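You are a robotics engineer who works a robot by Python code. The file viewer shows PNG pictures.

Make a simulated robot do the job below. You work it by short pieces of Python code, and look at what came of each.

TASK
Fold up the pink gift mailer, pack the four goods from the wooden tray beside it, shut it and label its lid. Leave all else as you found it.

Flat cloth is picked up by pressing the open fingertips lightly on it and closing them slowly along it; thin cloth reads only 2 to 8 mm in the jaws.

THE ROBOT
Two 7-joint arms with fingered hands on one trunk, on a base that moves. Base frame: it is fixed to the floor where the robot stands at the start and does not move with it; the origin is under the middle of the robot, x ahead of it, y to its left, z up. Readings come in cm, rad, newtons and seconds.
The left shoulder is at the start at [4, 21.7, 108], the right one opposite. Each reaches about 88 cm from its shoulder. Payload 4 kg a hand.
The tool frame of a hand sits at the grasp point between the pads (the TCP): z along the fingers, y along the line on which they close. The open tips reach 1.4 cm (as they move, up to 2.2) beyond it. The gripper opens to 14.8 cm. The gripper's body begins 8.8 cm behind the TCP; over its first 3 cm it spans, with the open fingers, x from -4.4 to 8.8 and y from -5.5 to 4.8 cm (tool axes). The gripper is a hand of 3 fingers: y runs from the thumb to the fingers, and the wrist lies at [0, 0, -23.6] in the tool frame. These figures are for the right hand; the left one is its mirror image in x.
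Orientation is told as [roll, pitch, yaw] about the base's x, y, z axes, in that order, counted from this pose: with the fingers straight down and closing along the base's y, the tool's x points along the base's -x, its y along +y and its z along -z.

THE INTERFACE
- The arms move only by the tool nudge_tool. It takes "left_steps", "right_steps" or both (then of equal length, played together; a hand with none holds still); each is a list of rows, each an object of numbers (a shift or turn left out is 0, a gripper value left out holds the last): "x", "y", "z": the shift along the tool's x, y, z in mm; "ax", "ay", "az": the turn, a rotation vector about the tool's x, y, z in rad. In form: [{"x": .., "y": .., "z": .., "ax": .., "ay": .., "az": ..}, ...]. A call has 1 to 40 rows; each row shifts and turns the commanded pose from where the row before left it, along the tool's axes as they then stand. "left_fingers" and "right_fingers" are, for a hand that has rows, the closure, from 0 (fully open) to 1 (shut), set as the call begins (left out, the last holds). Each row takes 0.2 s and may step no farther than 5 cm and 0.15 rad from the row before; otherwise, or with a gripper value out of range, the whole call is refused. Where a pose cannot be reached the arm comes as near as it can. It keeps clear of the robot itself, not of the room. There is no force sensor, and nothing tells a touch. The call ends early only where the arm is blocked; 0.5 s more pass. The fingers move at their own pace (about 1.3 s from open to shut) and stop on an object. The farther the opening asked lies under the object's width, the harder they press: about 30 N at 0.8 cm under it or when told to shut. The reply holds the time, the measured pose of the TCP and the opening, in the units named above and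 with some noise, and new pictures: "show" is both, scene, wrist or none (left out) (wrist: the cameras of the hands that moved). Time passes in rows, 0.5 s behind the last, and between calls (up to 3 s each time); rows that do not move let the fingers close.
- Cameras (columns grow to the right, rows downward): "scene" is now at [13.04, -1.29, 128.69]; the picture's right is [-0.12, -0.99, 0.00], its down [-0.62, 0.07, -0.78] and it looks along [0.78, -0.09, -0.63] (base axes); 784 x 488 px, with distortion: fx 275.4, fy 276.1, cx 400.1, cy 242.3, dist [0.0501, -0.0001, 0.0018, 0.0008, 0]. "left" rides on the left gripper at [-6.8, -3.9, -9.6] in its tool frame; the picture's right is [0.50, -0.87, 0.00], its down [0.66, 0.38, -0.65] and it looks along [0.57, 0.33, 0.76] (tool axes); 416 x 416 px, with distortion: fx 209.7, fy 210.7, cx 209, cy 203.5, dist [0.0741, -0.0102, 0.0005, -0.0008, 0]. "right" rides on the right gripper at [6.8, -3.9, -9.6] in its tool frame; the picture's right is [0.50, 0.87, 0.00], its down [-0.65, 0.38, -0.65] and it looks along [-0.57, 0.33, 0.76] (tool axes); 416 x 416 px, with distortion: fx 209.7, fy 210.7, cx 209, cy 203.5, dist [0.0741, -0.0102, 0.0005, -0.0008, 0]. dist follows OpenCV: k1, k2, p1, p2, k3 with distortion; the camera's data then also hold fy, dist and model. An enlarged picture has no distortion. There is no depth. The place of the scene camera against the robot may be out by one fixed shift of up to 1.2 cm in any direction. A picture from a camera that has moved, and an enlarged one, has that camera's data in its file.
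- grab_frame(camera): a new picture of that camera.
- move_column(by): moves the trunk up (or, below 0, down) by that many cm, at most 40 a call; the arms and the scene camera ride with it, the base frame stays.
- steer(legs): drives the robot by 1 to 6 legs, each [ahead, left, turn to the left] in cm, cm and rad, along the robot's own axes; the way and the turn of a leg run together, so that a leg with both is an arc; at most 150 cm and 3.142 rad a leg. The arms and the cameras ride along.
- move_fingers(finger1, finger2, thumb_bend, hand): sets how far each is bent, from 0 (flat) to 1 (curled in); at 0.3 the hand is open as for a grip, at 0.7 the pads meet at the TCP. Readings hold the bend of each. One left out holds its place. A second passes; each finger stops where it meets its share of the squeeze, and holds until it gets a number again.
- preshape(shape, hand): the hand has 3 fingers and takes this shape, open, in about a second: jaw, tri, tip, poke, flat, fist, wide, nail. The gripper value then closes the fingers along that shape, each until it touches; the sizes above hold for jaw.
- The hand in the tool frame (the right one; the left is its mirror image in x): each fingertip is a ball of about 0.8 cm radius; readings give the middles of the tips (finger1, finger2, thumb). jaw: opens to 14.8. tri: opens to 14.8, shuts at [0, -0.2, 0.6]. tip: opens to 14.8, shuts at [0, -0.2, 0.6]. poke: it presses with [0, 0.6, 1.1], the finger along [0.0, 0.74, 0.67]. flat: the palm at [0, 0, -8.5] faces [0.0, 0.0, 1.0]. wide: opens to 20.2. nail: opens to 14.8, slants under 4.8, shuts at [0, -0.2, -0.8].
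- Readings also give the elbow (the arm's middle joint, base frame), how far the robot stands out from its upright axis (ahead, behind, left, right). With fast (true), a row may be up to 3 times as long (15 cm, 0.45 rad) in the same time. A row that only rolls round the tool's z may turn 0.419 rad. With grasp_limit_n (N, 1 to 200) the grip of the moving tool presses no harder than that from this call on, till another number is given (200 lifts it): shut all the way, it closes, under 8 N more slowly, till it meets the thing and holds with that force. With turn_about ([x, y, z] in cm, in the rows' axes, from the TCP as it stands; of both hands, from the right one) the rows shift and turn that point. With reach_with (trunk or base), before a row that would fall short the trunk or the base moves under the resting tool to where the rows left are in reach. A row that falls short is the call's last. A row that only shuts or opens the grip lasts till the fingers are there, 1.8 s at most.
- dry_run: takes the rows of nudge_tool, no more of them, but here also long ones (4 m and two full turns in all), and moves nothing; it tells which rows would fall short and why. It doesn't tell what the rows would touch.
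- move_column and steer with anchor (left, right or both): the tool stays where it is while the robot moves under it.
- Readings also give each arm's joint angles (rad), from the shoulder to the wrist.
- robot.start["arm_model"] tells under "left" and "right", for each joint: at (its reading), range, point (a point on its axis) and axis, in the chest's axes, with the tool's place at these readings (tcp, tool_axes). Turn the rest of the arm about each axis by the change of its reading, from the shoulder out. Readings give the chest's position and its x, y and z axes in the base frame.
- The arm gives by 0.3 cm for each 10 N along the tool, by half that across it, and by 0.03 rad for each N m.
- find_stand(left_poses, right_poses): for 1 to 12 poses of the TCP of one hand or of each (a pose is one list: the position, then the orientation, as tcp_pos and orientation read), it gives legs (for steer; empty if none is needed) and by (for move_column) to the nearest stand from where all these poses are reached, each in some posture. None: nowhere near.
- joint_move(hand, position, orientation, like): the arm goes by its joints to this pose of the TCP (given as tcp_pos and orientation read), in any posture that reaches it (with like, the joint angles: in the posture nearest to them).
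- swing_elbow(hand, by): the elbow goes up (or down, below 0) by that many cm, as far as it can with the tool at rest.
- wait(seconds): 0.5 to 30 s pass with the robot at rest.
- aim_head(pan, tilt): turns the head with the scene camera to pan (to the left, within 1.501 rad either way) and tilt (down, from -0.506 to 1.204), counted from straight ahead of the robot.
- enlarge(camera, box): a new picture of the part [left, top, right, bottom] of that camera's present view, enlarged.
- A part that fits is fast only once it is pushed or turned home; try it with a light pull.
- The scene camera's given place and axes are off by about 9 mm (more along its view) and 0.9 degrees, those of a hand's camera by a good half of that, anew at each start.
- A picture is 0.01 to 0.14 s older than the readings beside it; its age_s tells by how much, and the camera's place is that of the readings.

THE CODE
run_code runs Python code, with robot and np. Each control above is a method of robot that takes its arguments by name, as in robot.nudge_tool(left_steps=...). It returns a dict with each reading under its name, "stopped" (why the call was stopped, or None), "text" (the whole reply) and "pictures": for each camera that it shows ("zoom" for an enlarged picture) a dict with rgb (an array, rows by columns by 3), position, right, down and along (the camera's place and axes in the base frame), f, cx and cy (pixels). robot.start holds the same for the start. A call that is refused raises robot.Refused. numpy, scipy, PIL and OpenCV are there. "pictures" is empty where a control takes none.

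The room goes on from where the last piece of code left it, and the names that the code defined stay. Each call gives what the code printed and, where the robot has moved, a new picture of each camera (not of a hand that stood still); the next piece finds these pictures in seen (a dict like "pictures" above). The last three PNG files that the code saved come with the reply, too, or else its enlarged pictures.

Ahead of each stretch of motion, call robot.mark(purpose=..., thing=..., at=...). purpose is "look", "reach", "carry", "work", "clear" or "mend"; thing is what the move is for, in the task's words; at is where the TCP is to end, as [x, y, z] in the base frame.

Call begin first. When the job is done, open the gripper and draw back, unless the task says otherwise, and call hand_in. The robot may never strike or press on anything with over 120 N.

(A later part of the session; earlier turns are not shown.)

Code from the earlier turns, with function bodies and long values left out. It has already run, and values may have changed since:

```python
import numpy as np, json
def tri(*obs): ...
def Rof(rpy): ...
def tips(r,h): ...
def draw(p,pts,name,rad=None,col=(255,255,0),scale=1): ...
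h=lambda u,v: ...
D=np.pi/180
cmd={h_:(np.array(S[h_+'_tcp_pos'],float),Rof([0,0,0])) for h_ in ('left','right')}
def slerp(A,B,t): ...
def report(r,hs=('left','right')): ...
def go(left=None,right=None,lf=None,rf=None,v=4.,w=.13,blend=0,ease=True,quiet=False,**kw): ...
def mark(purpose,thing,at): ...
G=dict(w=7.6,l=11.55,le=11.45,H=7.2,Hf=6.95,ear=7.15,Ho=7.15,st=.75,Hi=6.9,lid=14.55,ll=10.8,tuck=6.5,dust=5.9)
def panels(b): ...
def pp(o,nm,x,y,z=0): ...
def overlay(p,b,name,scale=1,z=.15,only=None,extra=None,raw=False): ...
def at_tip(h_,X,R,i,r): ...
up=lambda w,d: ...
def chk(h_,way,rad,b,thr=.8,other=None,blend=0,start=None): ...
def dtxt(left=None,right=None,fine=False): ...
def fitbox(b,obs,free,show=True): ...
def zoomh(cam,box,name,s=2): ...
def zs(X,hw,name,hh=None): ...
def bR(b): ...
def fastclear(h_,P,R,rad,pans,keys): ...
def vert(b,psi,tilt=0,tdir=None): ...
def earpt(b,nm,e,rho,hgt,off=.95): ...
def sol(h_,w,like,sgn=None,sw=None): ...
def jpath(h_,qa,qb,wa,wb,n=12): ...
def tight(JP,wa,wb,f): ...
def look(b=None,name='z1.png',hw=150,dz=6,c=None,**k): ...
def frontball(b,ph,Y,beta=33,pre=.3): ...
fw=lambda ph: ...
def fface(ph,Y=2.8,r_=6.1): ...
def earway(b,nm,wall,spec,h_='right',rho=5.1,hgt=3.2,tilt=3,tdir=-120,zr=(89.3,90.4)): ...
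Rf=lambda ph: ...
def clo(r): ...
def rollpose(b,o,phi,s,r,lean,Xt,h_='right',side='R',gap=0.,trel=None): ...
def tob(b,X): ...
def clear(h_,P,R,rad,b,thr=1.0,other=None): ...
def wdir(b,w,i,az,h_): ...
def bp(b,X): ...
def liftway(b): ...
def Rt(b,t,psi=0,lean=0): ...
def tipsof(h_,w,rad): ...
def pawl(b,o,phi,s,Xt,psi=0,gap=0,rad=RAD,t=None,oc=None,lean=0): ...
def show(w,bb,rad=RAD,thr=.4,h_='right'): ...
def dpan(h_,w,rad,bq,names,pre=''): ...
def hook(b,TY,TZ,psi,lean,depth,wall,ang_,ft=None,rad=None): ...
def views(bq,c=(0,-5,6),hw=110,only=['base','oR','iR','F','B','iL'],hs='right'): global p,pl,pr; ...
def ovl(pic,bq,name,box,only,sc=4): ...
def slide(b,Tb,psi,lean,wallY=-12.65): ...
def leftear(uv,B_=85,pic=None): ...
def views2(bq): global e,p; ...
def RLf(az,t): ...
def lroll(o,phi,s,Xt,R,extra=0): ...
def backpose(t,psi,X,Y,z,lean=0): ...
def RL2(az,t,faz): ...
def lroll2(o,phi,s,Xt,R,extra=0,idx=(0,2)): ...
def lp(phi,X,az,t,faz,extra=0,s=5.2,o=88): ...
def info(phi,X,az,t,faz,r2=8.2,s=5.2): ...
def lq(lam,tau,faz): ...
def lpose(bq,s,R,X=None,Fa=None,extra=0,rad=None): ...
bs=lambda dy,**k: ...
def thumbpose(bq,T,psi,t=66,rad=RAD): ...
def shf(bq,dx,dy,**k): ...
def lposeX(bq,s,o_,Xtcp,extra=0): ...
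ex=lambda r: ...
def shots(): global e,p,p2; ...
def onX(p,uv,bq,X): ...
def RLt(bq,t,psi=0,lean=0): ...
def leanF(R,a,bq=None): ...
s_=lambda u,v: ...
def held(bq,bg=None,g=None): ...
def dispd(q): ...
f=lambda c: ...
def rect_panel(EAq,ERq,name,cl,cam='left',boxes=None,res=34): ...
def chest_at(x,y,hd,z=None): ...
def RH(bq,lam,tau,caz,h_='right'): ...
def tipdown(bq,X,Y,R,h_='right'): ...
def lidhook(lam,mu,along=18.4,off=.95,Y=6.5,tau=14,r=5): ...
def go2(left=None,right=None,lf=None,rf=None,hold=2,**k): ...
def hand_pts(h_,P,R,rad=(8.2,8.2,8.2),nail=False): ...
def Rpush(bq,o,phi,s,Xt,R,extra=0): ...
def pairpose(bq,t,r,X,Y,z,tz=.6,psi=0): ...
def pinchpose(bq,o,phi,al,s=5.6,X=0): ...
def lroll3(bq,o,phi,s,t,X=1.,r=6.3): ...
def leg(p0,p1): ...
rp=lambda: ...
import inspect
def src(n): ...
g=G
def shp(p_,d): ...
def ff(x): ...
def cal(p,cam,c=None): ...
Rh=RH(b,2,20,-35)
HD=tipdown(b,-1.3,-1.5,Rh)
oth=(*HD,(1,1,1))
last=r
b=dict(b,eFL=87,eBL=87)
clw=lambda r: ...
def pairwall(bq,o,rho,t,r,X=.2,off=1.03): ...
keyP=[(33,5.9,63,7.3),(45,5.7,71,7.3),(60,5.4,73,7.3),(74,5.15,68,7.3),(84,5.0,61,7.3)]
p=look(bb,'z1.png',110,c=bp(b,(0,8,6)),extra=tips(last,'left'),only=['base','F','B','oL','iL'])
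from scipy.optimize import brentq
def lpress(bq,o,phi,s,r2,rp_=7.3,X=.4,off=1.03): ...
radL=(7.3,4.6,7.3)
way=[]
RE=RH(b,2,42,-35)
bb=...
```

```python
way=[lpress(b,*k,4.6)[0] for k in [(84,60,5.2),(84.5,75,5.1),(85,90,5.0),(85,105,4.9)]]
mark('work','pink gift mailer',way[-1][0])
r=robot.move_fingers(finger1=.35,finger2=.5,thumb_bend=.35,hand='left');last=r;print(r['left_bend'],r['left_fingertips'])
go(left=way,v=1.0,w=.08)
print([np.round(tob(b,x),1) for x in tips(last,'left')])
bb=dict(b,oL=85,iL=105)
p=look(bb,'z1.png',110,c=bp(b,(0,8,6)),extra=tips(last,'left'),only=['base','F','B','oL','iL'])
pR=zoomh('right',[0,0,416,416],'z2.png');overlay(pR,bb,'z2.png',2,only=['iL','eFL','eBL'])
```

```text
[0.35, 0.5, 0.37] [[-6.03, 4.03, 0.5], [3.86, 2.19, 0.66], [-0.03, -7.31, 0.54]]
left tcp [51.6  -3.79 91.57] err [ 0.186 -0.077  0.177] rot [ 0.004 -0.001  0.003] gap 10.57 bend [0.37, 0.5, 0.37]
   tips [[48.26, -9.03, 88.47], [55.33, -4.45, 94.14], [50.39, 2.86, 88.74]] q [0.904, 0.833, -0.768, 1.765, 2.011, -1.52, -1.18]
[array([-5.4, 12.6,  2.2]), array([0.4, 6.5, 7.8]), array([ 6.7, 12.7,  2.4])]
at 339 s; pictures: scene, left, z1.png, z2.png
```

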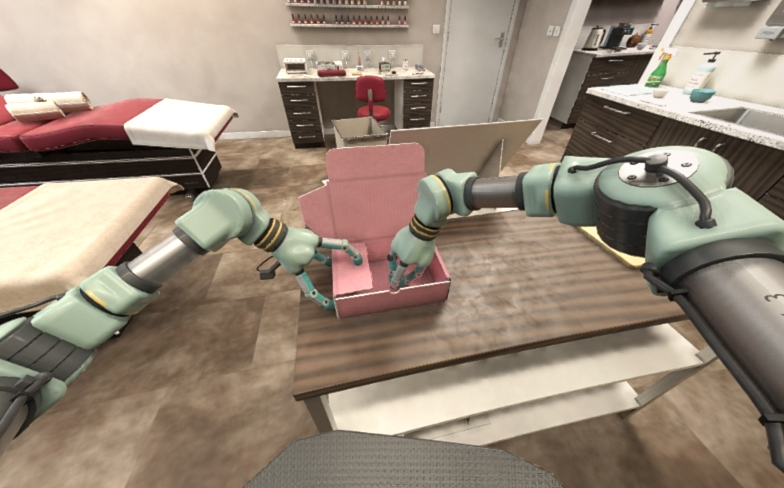

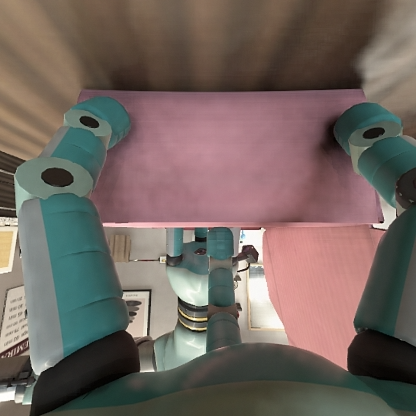

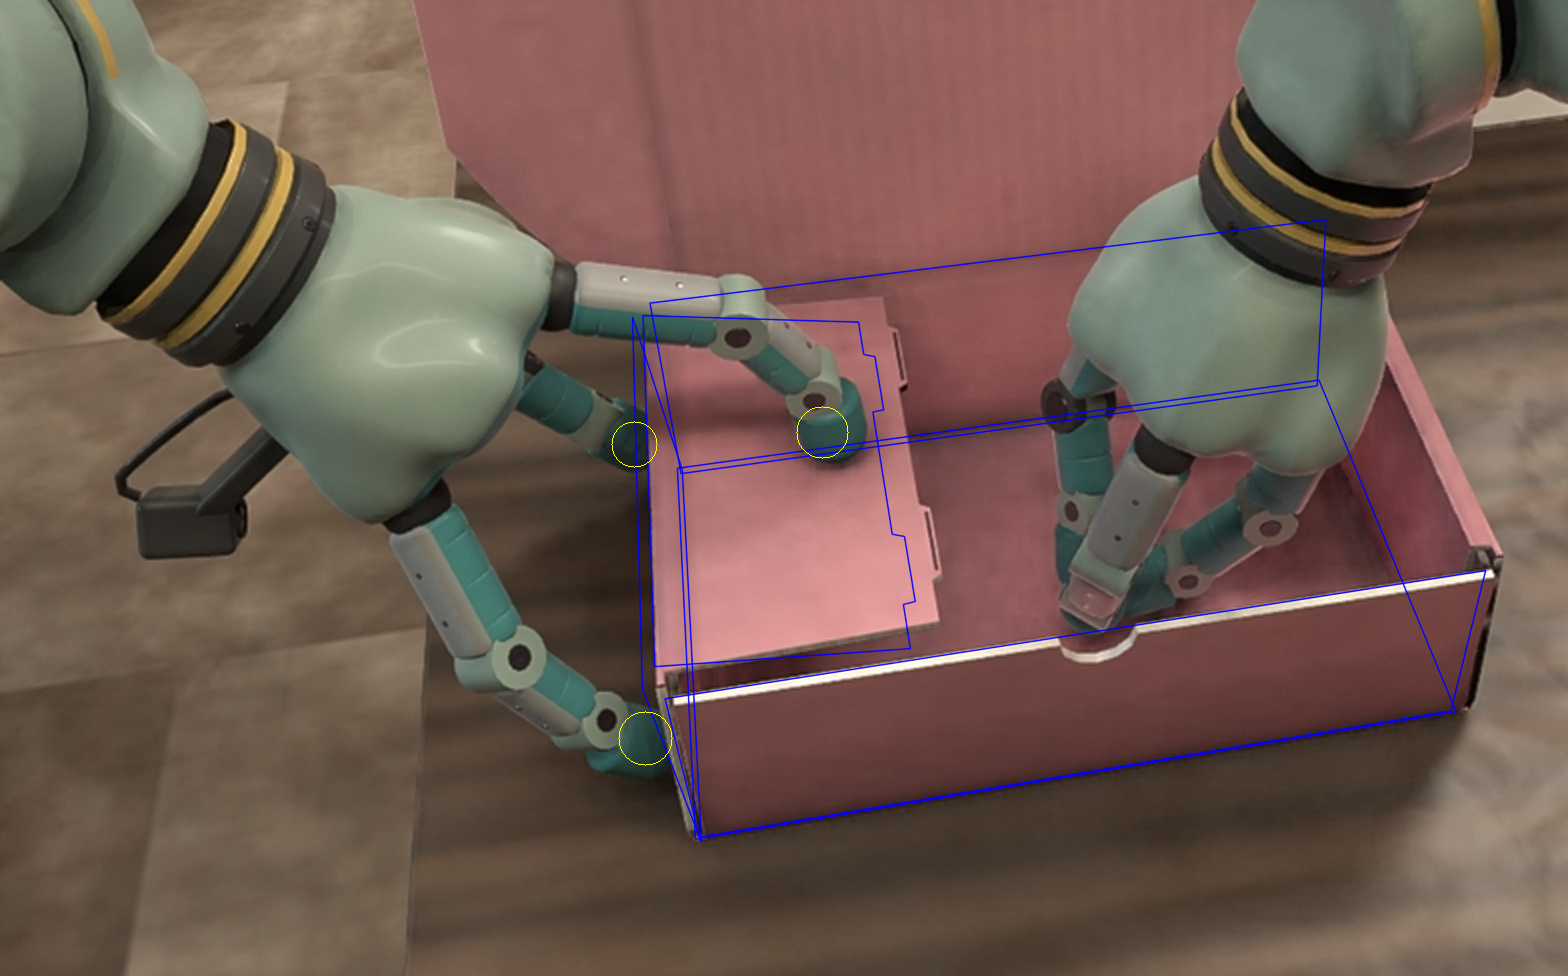

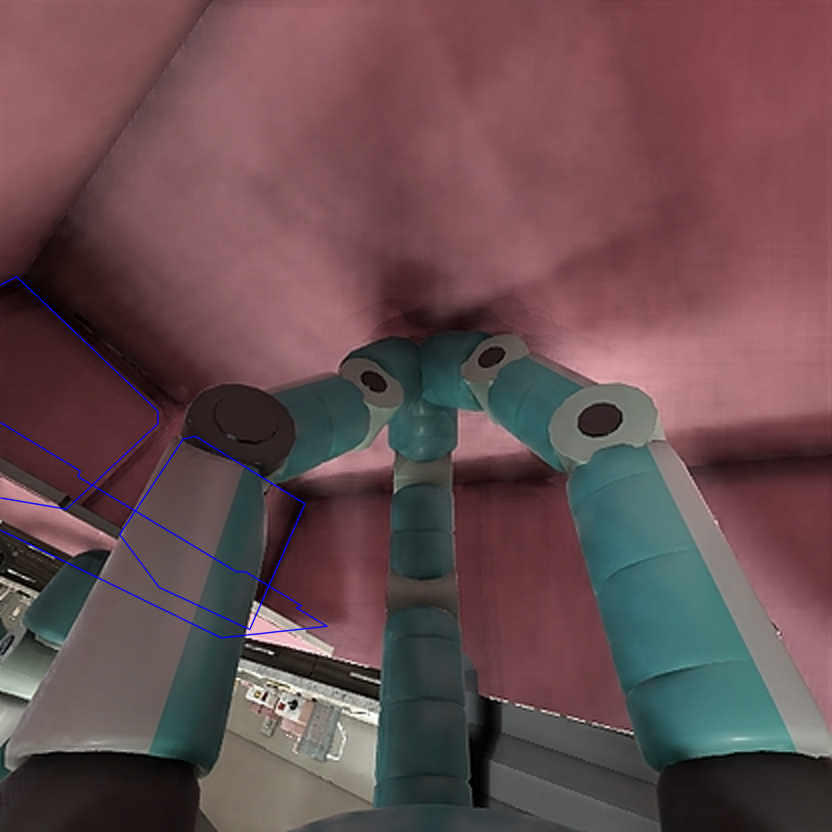

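```python
bb=fitbox(dict(b,oL=88,iL=95),[(p,'iL',g['Hi'],7.03,h(938,622),-.15),(p,'iL',g['Hi'],-7.03,h(882,297),-.15),(p,'oL',g['Ho'],7.7,h(660,687),0),(p,'iL',g['Hi']+.35,2.75,h(930,505),-.15)],['oL','iL'])
O=panels(bb);M=O['iL'][0]
print([np.round(M[:3,:3].T@(x-M[:3,3]),2) for x in tips(last,'left')], tob(b,pp(O,'iL',6.9,0)))
p2=zs(bp(b,(-7,10,6)),35,'z1.png');overlay(p2,bb,'z1.png',2,only=['oL','sL','iL','F'])
p3=zs(bp(b,(-7,-11,6)),35,'z2.png');overlay(p3,bb,'z2.png',2,only=['oR','sR','iR','F'])
```

```text
{'oL': 90.51, 'iL': 93.96} res [-0.5 -0.9 -0.8 -0.6  1.2 -1.1 -0.2  1.5]
[array([-1.23,  5.4 ,  5.6 ]), array([ 4.44, -0.39, -0.53]), array([-1.31, -6.68,  5.34])] [-0.    4.06  7.12]
at 339 s; pictures: z1.png, z2.png
```

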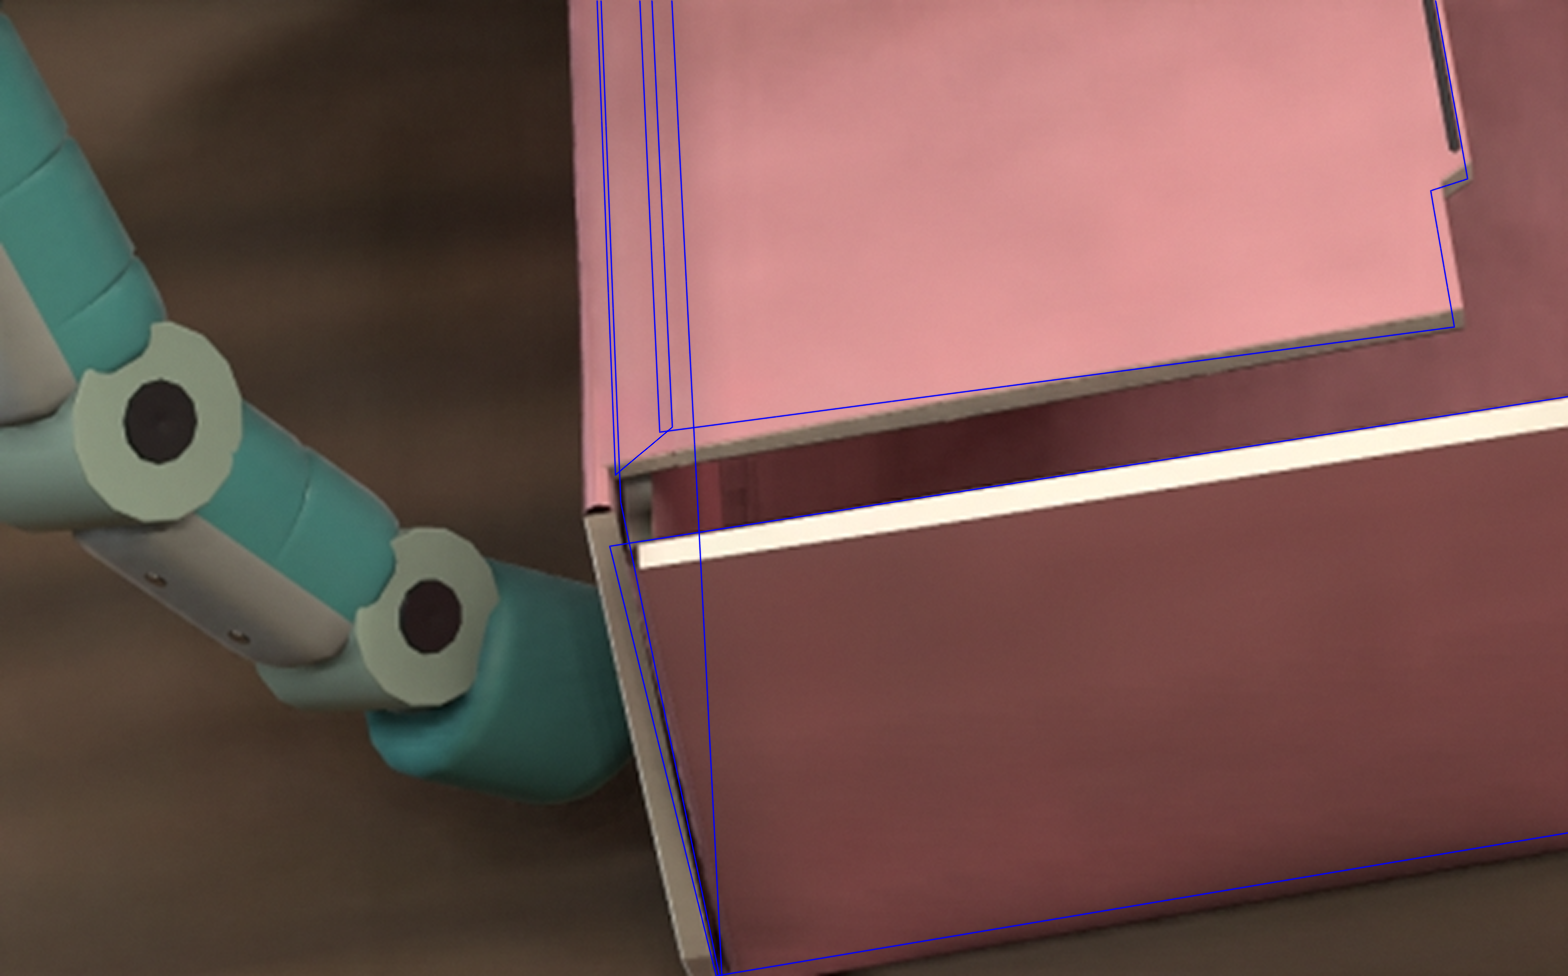

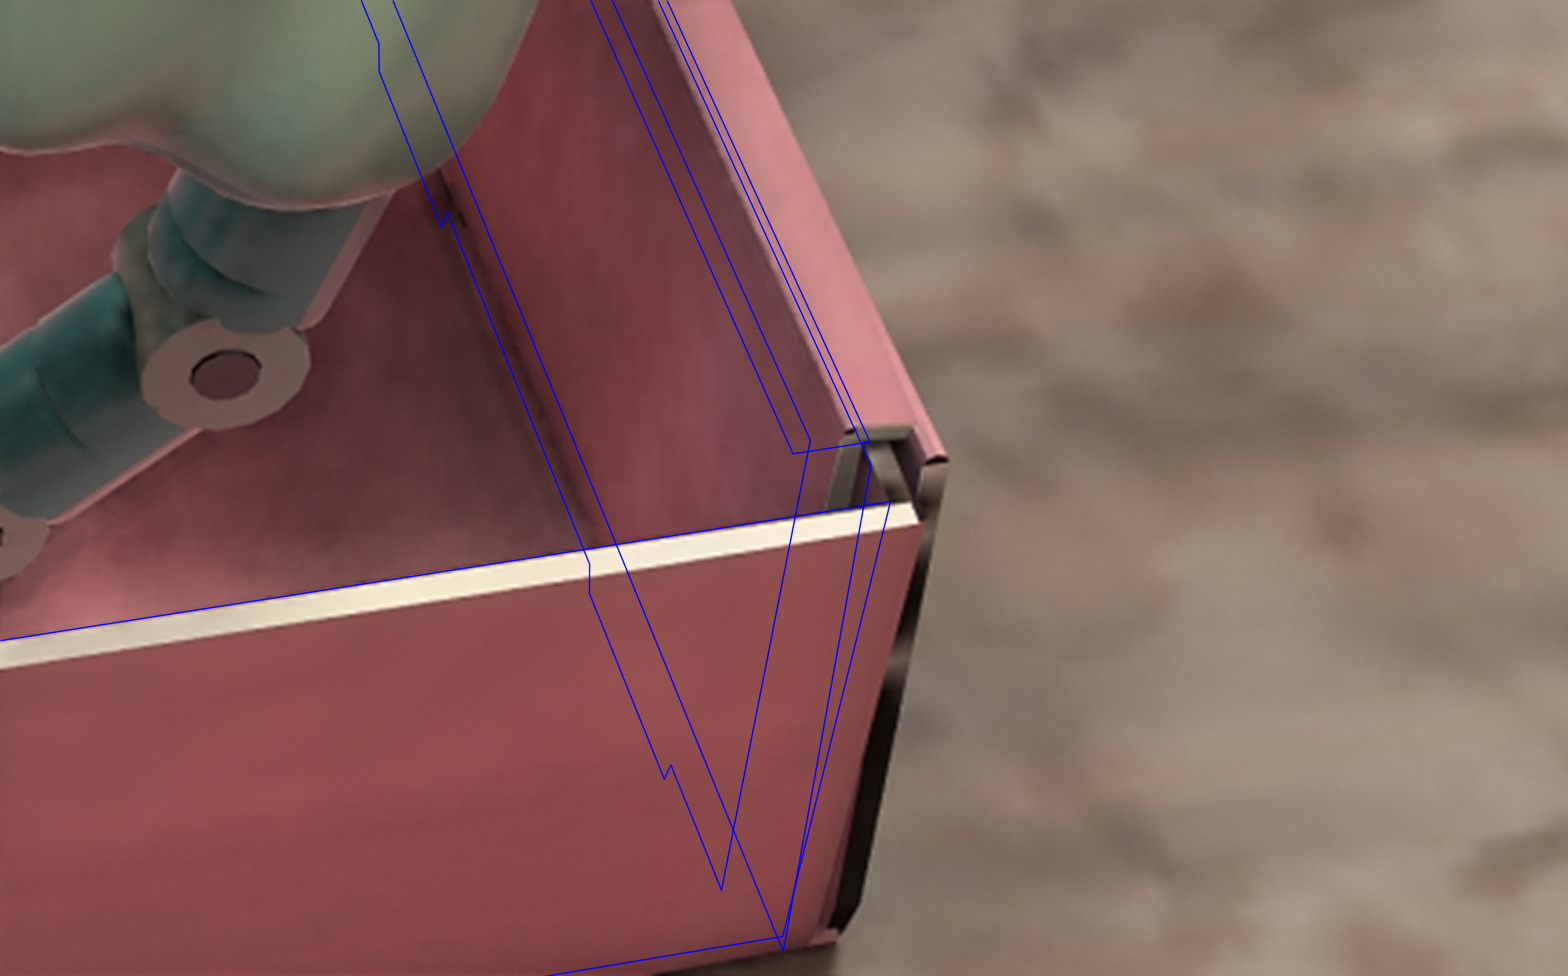

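```python
b=shf(b,0,-.25);BOX=b;print(b['x'],b['y'])
wl=(cmd['left'][0]+bR(b)@np.array([0,.1,-.75]),cmd['left'][1])
bb=dict(b,oL=88.5,iL=108)
R1,_=Rpush(b,88.5,108,5.2,-3.6,RE)
print(np.round(tob(b,R1[0]),1),np.round(tob(b,cmd['right'][0]),1))
Ra=(bp(b,(-1.8,-1.6,7.5)),slerp(Rh,RE,.15));Rb=(bp(b,(-3.2,1.2,10.6)),slerp(Rh,RE,.7));Rc=(R1[0]+bR(b)@np.array([0,-.5,2.0]),RE)
print(chk('right',[Ra,Rb,Rc],(1,1,1),bb,2.5,other=(*wl,radL),blend=2,start=up(HD,.3)))
print(clear('right',*R1,(1,1,1),bb,2.5,other=(*wl,radL)),dtxt(right=[Ra,Rb,Rc,R1],fine=True))
```

```text
61.86922505928955 -6.055811112491935
[-3.6  5.4  7.7] [-1.3 -1.4  0.6]
{'base': ('f0t', 1.1, 0, [63.1, -7.7, 89.3]), 'F': ('f1p', 1.91, 0, [63.1, -7.7, 89.3]), 'sR': ('f0p', 2.34, 0, [63.1, -7.7, 89.3]), 'iR': ('f0p', 2.34, 0, [63.1, -7.7, 89.3]), 'lid': ('cam', 1.69, 0, [63.1, -7.7, 89.3]), 'dR': ('cam', 1.72, 0, [63.1, -7.7, 89.3]), 'table': ('f0t', 1.45, 0, [63.1, -7.7, 89.3]), 'iL': ('f0t', 1.89, 13, [56.4, -8.7, 96.0]), 'hand': ('f2t', 2.4, 13, [56.4, -8.7, 96.0])}
{'iL': ('f0t', -0.17), 'hand': ('f2t', 1.68)} every row is in reach
at 339 s; pictures: scene
```

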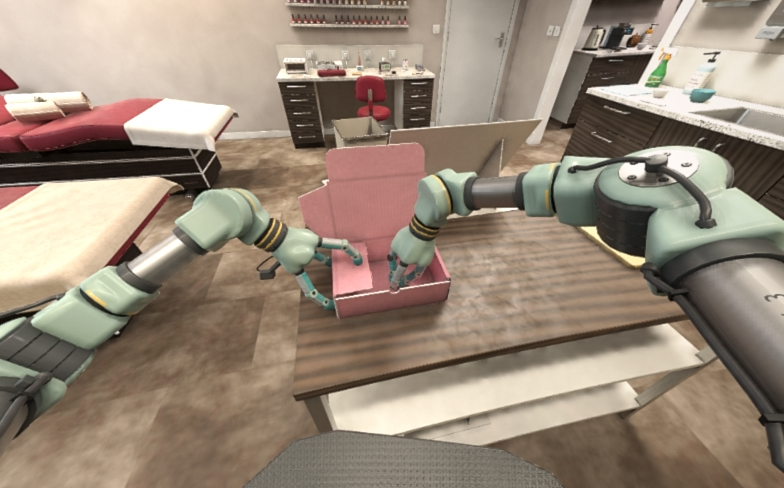

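```python
go(left=[wl],v=.5,quiet=True)
mark('reach','pink gift mailer',R1[0])
go(right=[(bp(b,(-1.5,-1.5,4.5)),Rh),Ra],v=2.2,blend=1.5)
print([np.round(tob(b,x),1) for x in tips(last,'left')])
p=look(bb,'z1.png',80,c=bp(b,(0,6,6)),extra=tips(last,'left'),only=['base','F','B','oL','iL'])
```

```text
right tcp [63.12 -8.1  93.83] err [0.005 0.017 0.03 ] rot [ 0.005 -0.    -0.004] gap 0.0 bend [0.71, 0.71, 0.7]
   tips [[63.54, -8.09, 93.07], [62.66, -8.45, 93.3], [62.81, -7.57, 93.48]] q [1.801, 0.173, -2.004, 1.292, -1.215, 1.161, -0.194]
[array([-5.9, 13.2,  1.6]), array([0.4, 7.2, 6.9]), array([ 6.8, 13.3,  1.6])]
at 343 s; pictures: scene, right, left, z1.png
```

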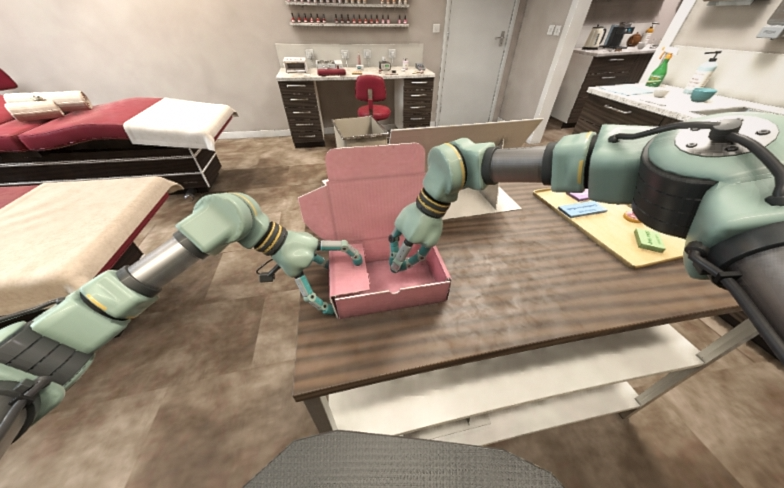

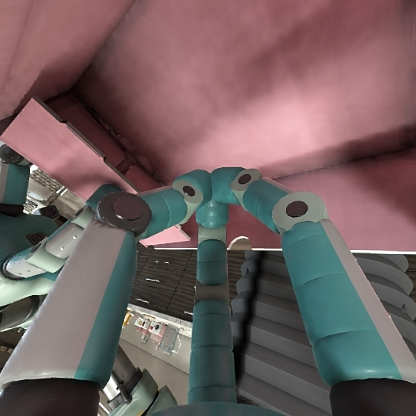

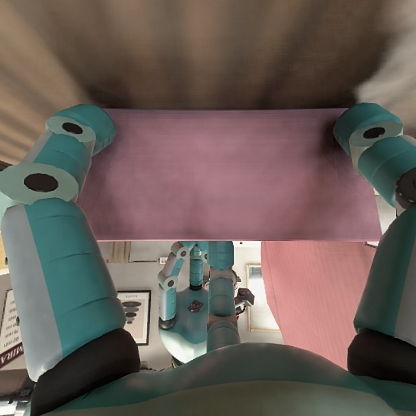

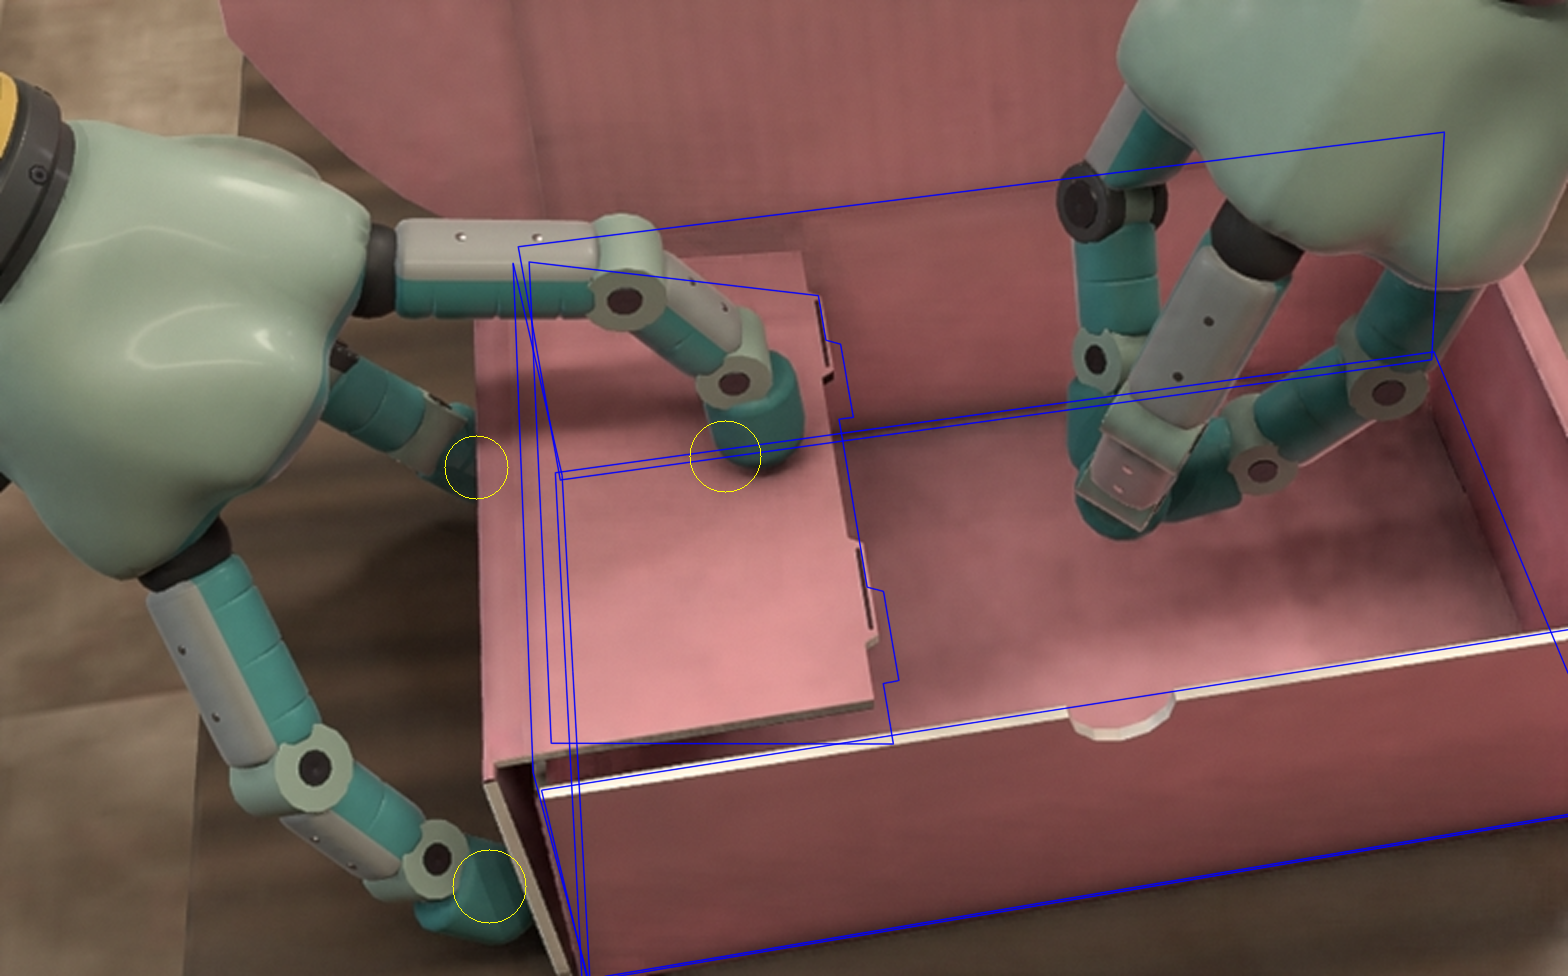

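```python
report(last)
p2=zs(bp(b,(-7,10,6)),30,'z1.png');overlay(p2,dict(b,oL=81,iL=99),'z1.png',2,only=['F','eFL'])
pR=zoomh('right',[0,70,200,270],'z2.png')
p3=zs(bp(b,(2,8,8)),45,'z3.png');draw(p3,tips(last,'left'),'z3.png',rad=.8,scale=2)
```

```text
left tcp [51.26 -3.63 90.7 ] err [-0.055  0.065  0.057] rot [ 0.004 -0.001  0.004] gap 11.21 bend [0.35, 0.5, 0.37]
   tips [[47.8, -9.48, 87.86], [54.86, -4.3, 93.24], [50.04, 3.02, 87.87]] q [0.885, 0.834, -0.763, 1.761, 2.002, -1.508, -1.201]
right tcp [63.12 -8.1  93.83] err [0.005 0.017 0.03 ] rot [ 0.005 -0.    -0.004] gap 0.0 bend [0.71, 0.71, 0.7]
   tips [[63.54, -8.09, 93.07], [62.66, -8.45, 93.3], [62.81, -7.57, 93.48]] q [1.801, 0.173, -2.004, 1.292, -1.215, 1.161, -0.194]
at 343 s; pictures: z1.png, z2.png, z3.png
```

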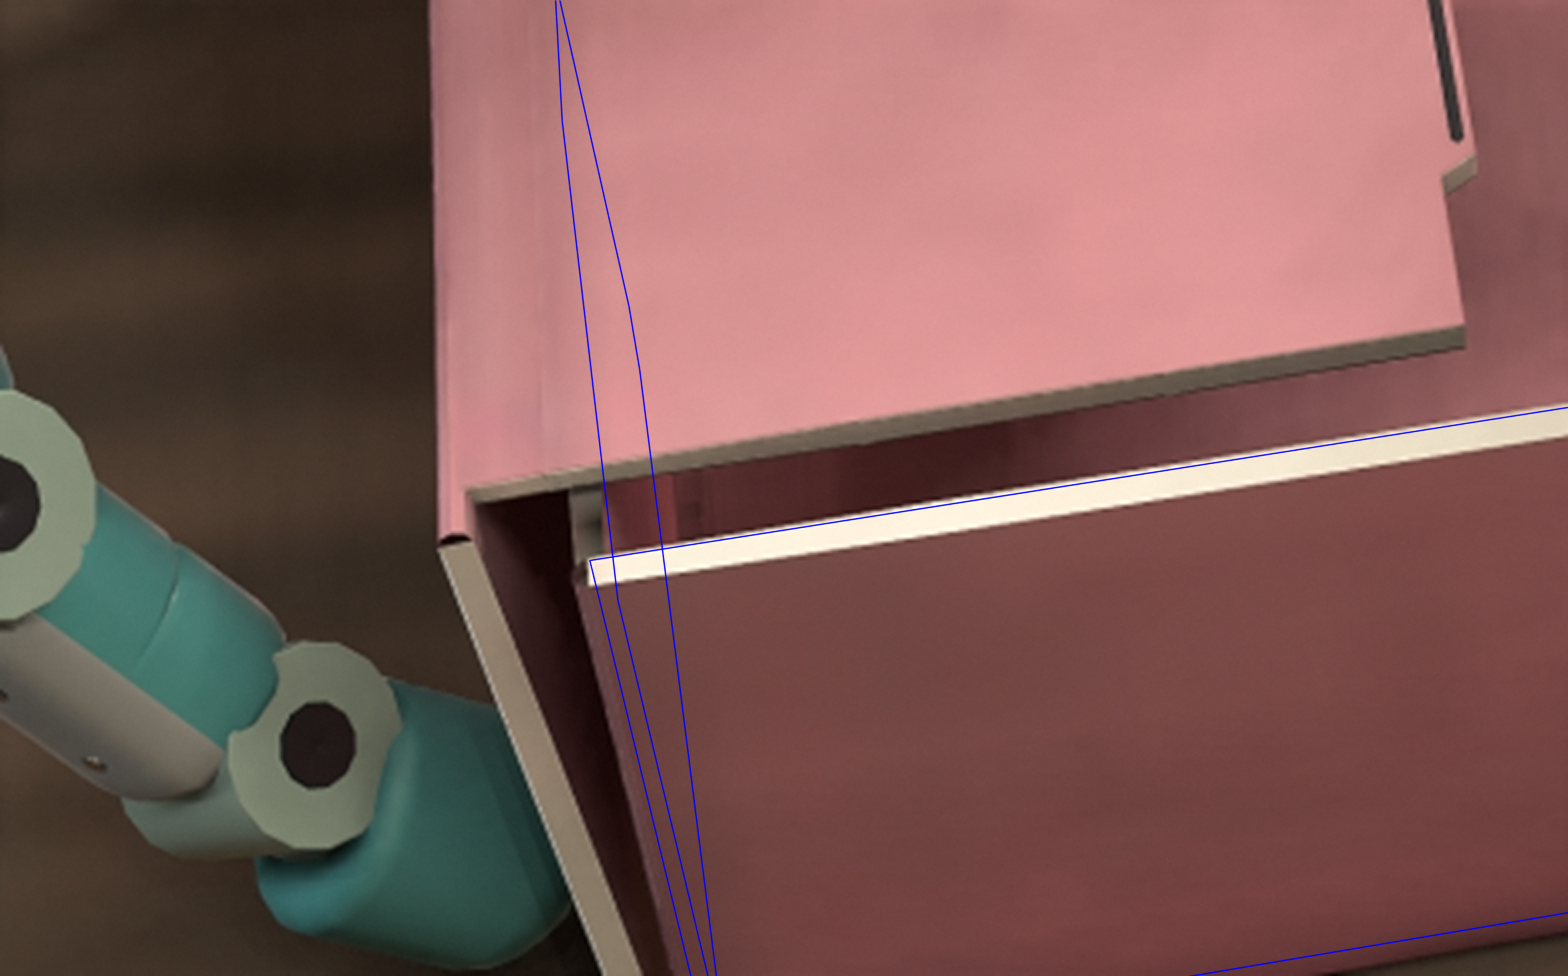

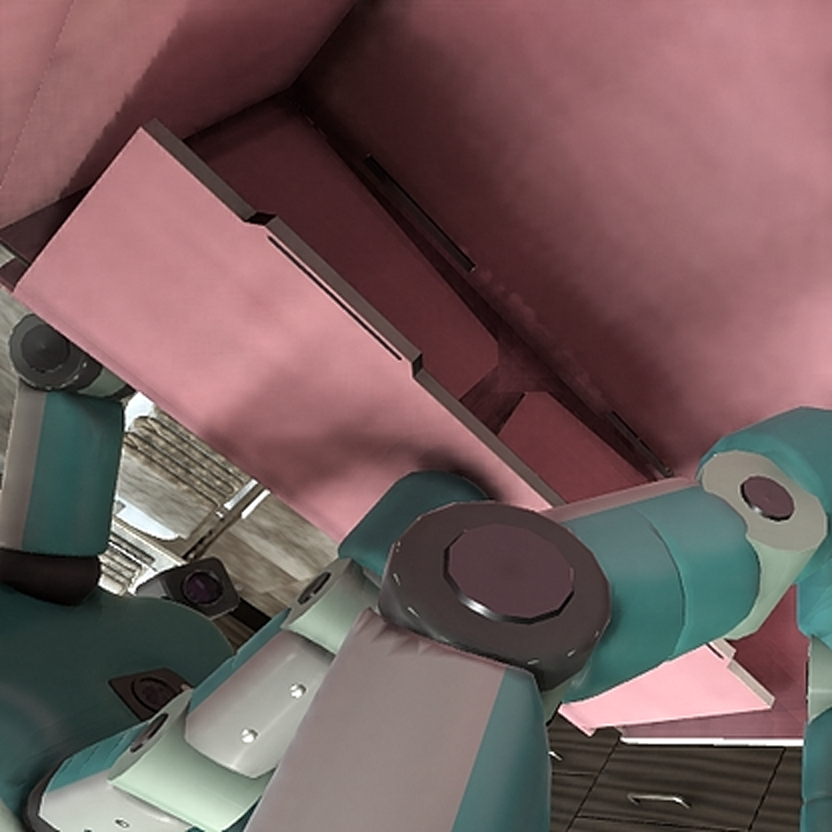

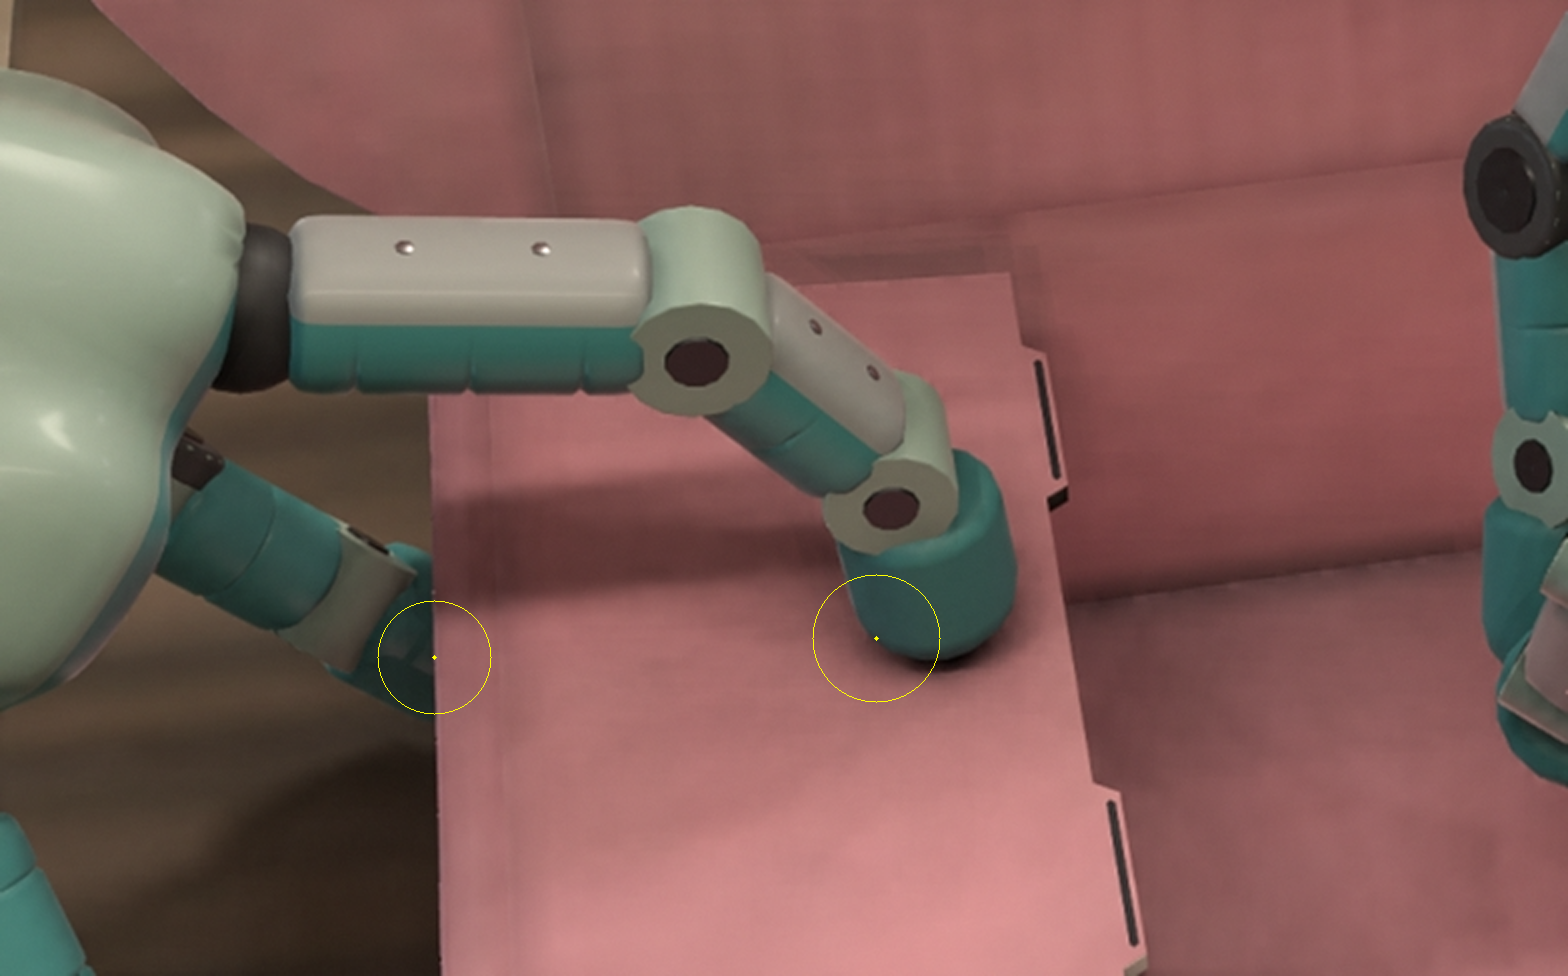

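```python
r=robot.wait(seconds=.5);last=r;report(r,['left']);print([np.round(tob(b,x),2) for x in tips(last,'left')],r['left_fingertips'])
A1=tri((p3,*h(1008,273)),(pR,*h(141,126)))
print(A1)
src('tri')
```

```text
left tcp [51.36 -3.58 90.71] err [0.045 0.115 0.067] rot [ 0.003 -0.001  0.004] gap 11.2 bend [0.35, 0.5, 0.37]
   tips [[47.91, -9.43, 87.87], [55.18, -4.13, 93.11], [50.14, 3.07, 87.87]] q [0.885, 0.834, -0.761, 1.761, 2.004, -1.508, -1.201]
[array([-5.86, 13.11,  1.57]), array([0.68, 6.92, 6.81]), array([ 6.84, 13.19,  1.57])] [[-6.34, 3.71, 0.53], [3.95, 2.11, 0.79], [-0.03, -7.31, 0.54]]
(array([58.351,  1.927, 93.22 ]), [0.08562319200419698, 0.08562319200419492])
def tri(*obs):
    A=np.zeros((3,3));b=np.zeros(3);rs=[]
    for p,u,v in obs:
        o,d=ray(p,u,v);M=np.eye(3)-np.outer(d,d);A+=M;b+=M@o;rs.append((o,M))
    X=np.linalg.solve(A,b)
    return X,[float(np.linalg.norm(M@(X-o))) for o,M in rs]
at 344 s; pictures: scene
```

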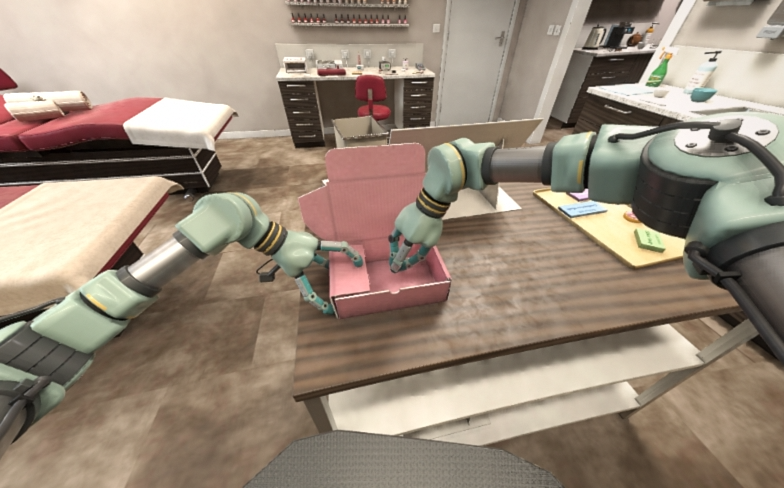

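```python
pR=zoomh('right',[0,70,200,270],'z2.png');draw(pR,tips(last,'left'),'z2.png',rad=.8,scale=2)
p3=zs(bp(b,(2,10,8)),60,'z3.png');n_,X_,r_=hand_pts('left',np.array(last['left_tcp_pos']),Rof(last['left_orientation']),radL)
draw(p3,np.r_[tips(last,'left')],'z3.png',rad=.8,scale=2)
pL=zoomh('left',[100,150,330,380],'z1.png');draw(pL,tips(last,'left'),'z1.png',rad=.8,scale=2)
```

```text
at 346 s; pictures: z2.png, z3.png, z1.png
```

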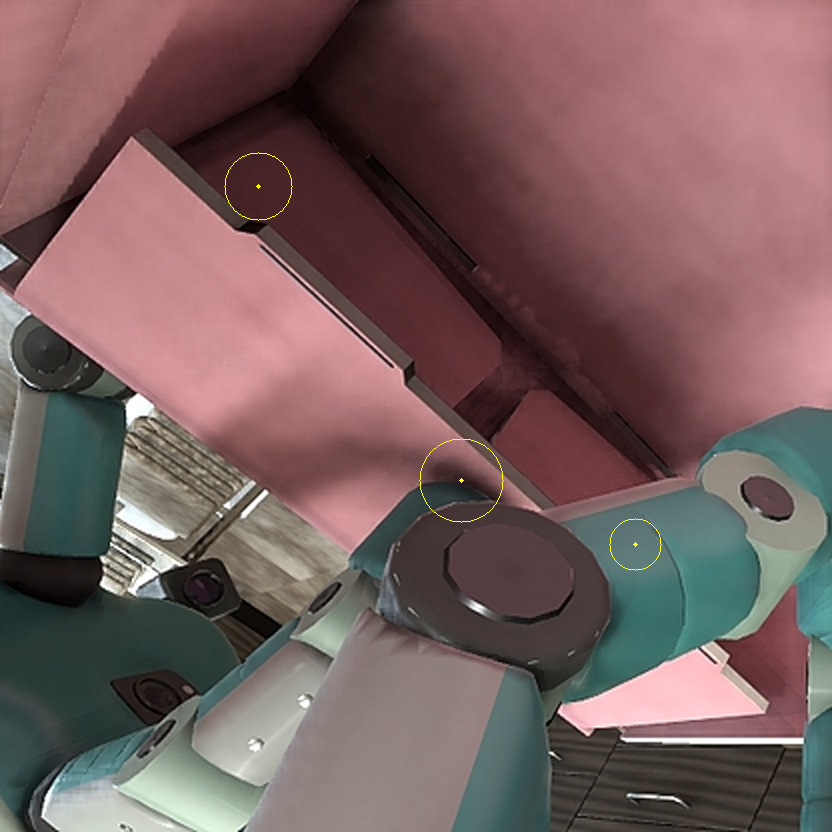

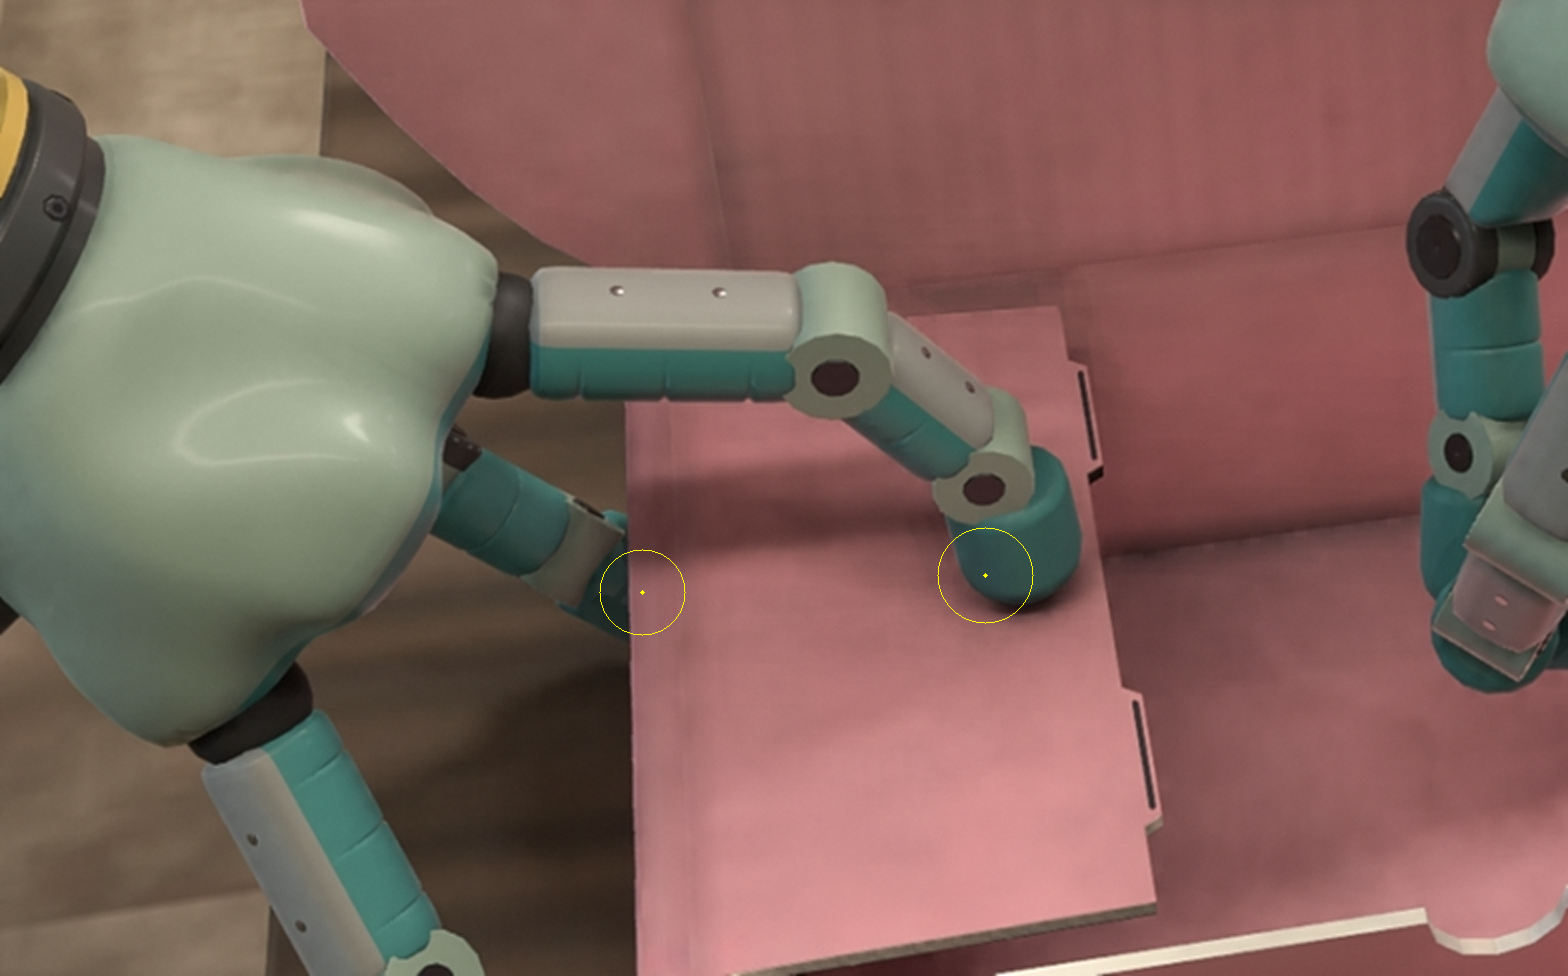

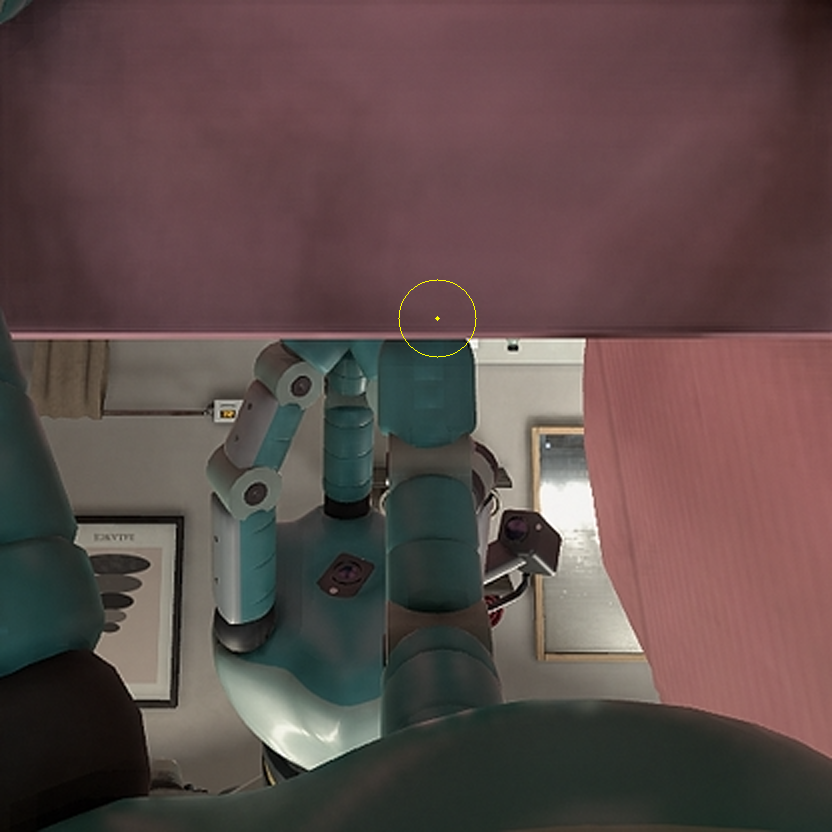

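```python
import textwrap
s_src=inspect.getsource(panels).replace("Ms=hinge(Mo,(g['Ho'],0),0,b['i'+nm]/2)","a1=b.get('s'+nm);a1=b['i'+nm]/2 if a1 is None else a1;Ms=hinge(Mo,(g['Ho'],0),0,a1)").replace("Mi=hinge(Ms,(g['st'],0),0,b['i'+nm]/2)","Mi=hinge(Ms,(g['st'],0),0,b['i'+nm]-a1)")
exec(s_src)
bb=fitbox(dict(b,oL=81,iL=101,sL=101),[(p3,'iL',g['Hi'],7.03,h(1156,902),-.15),(p3,'iL',g['Hi'],-7.03,h(1058,307),-.15),(pR,'iL',g['Hi'],-7.03,h(133,135),-.15),(p3,'oL',g['Ho'],0,h(629,560),-.15)][:3],['oL','iL','sL'])
bb=dict(b,oL=80,iL=101.5,sL=101.5);print(np.round(tob(b,pp(panels(bb),'iL',6.9,0,-.15)),2))
R1,_=Rpush(dict(b,sL=101.5),80,101.5,4.9,-3.4,RE)
Rb=(bp(b,(-3.0,2.0,10.4)),slerp(Rh,RE,.7));Rc=(R1[0]+bR(b)@np.array([0,-.3,1.3]),RE)
lp_=(np.array(last['left_tcp_pos']),Rof(last['left_orientation']),(7.3,5.3,7.3))
print(np.round(tob(b,R1[0]),1),chk('right',[Rb,Rc,R1],(1,1,1),bb,2.,other=lp_,blend=1.5),[np.round(tob(b,x),1) for x in tipsof('right',R1,(.6,.6,.6))])
```

```text
{'oL': 81.11, 'iL': 99.36, 'sL': 100.81} res [-0.3 -2.   0.8 -2.5  7.3  6.4]
[-0.    5.14  6.99]
[-3.4  6.7  8.7] {'iL': ('f0t', -0.26, 10, [54.7, -8.2, 95.0]), 'hand': ('f2m', 0.95, 10, [54.7, -8.2, 95.0])} [array([-3.4,  6.7,  7.8]), array([-3.9,  7.4,  8.4]), array([-2.9,  7.3,  8.4])]
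at 346 s; pictures: none, as the robot has not moved
```

```python
mark('reach','pink gift mailer',R1[0])
go(right=[Rb,Rc,up(R1,-.45)],v=2.2,w=.13,blend=1.2)
print([np.round(tob(b,x),1) for x in tips(last,'right')],[np.round(tob(b,x),1) for x in tips(last,'left')])
p=look(bb,'z1.png',80,c=bp(b,(0,6,6)),extra=np.r_[tips(last,'left'),tips(last,'right')],only=['base','F','B','oL','iL'])
pR=zoomh('right',[0,0,416,416],'z2.png')
```

```text
right tcp [54.5  -8.14 94.45] err [-0.153  0.053 -0.078] rot [ 0.001  0.002 -0.001] gap 0.0 bend [0.71, 0.71, 0.7]
   tips [[54.66, -8.08, 93.59], [53.9, -8.47, 94.08], [54.09, -7.6, 94.24]] q [1.646, 0.197, -1.826, 1.361, -1.103, 0.979, -0.161]
[array([-3.3,  6.7,  7.3]), array([-3.8,  7.4,  7.8]), array([-2.9,  7.4,  7.9])] [array([-6. , 13.1,  1.6]), array([0.6, 7. , 6.9]), array([ 6.7, 13.1,  1.7])]
at 348 s; pictures: scene, right, z1.png, z2.png
```

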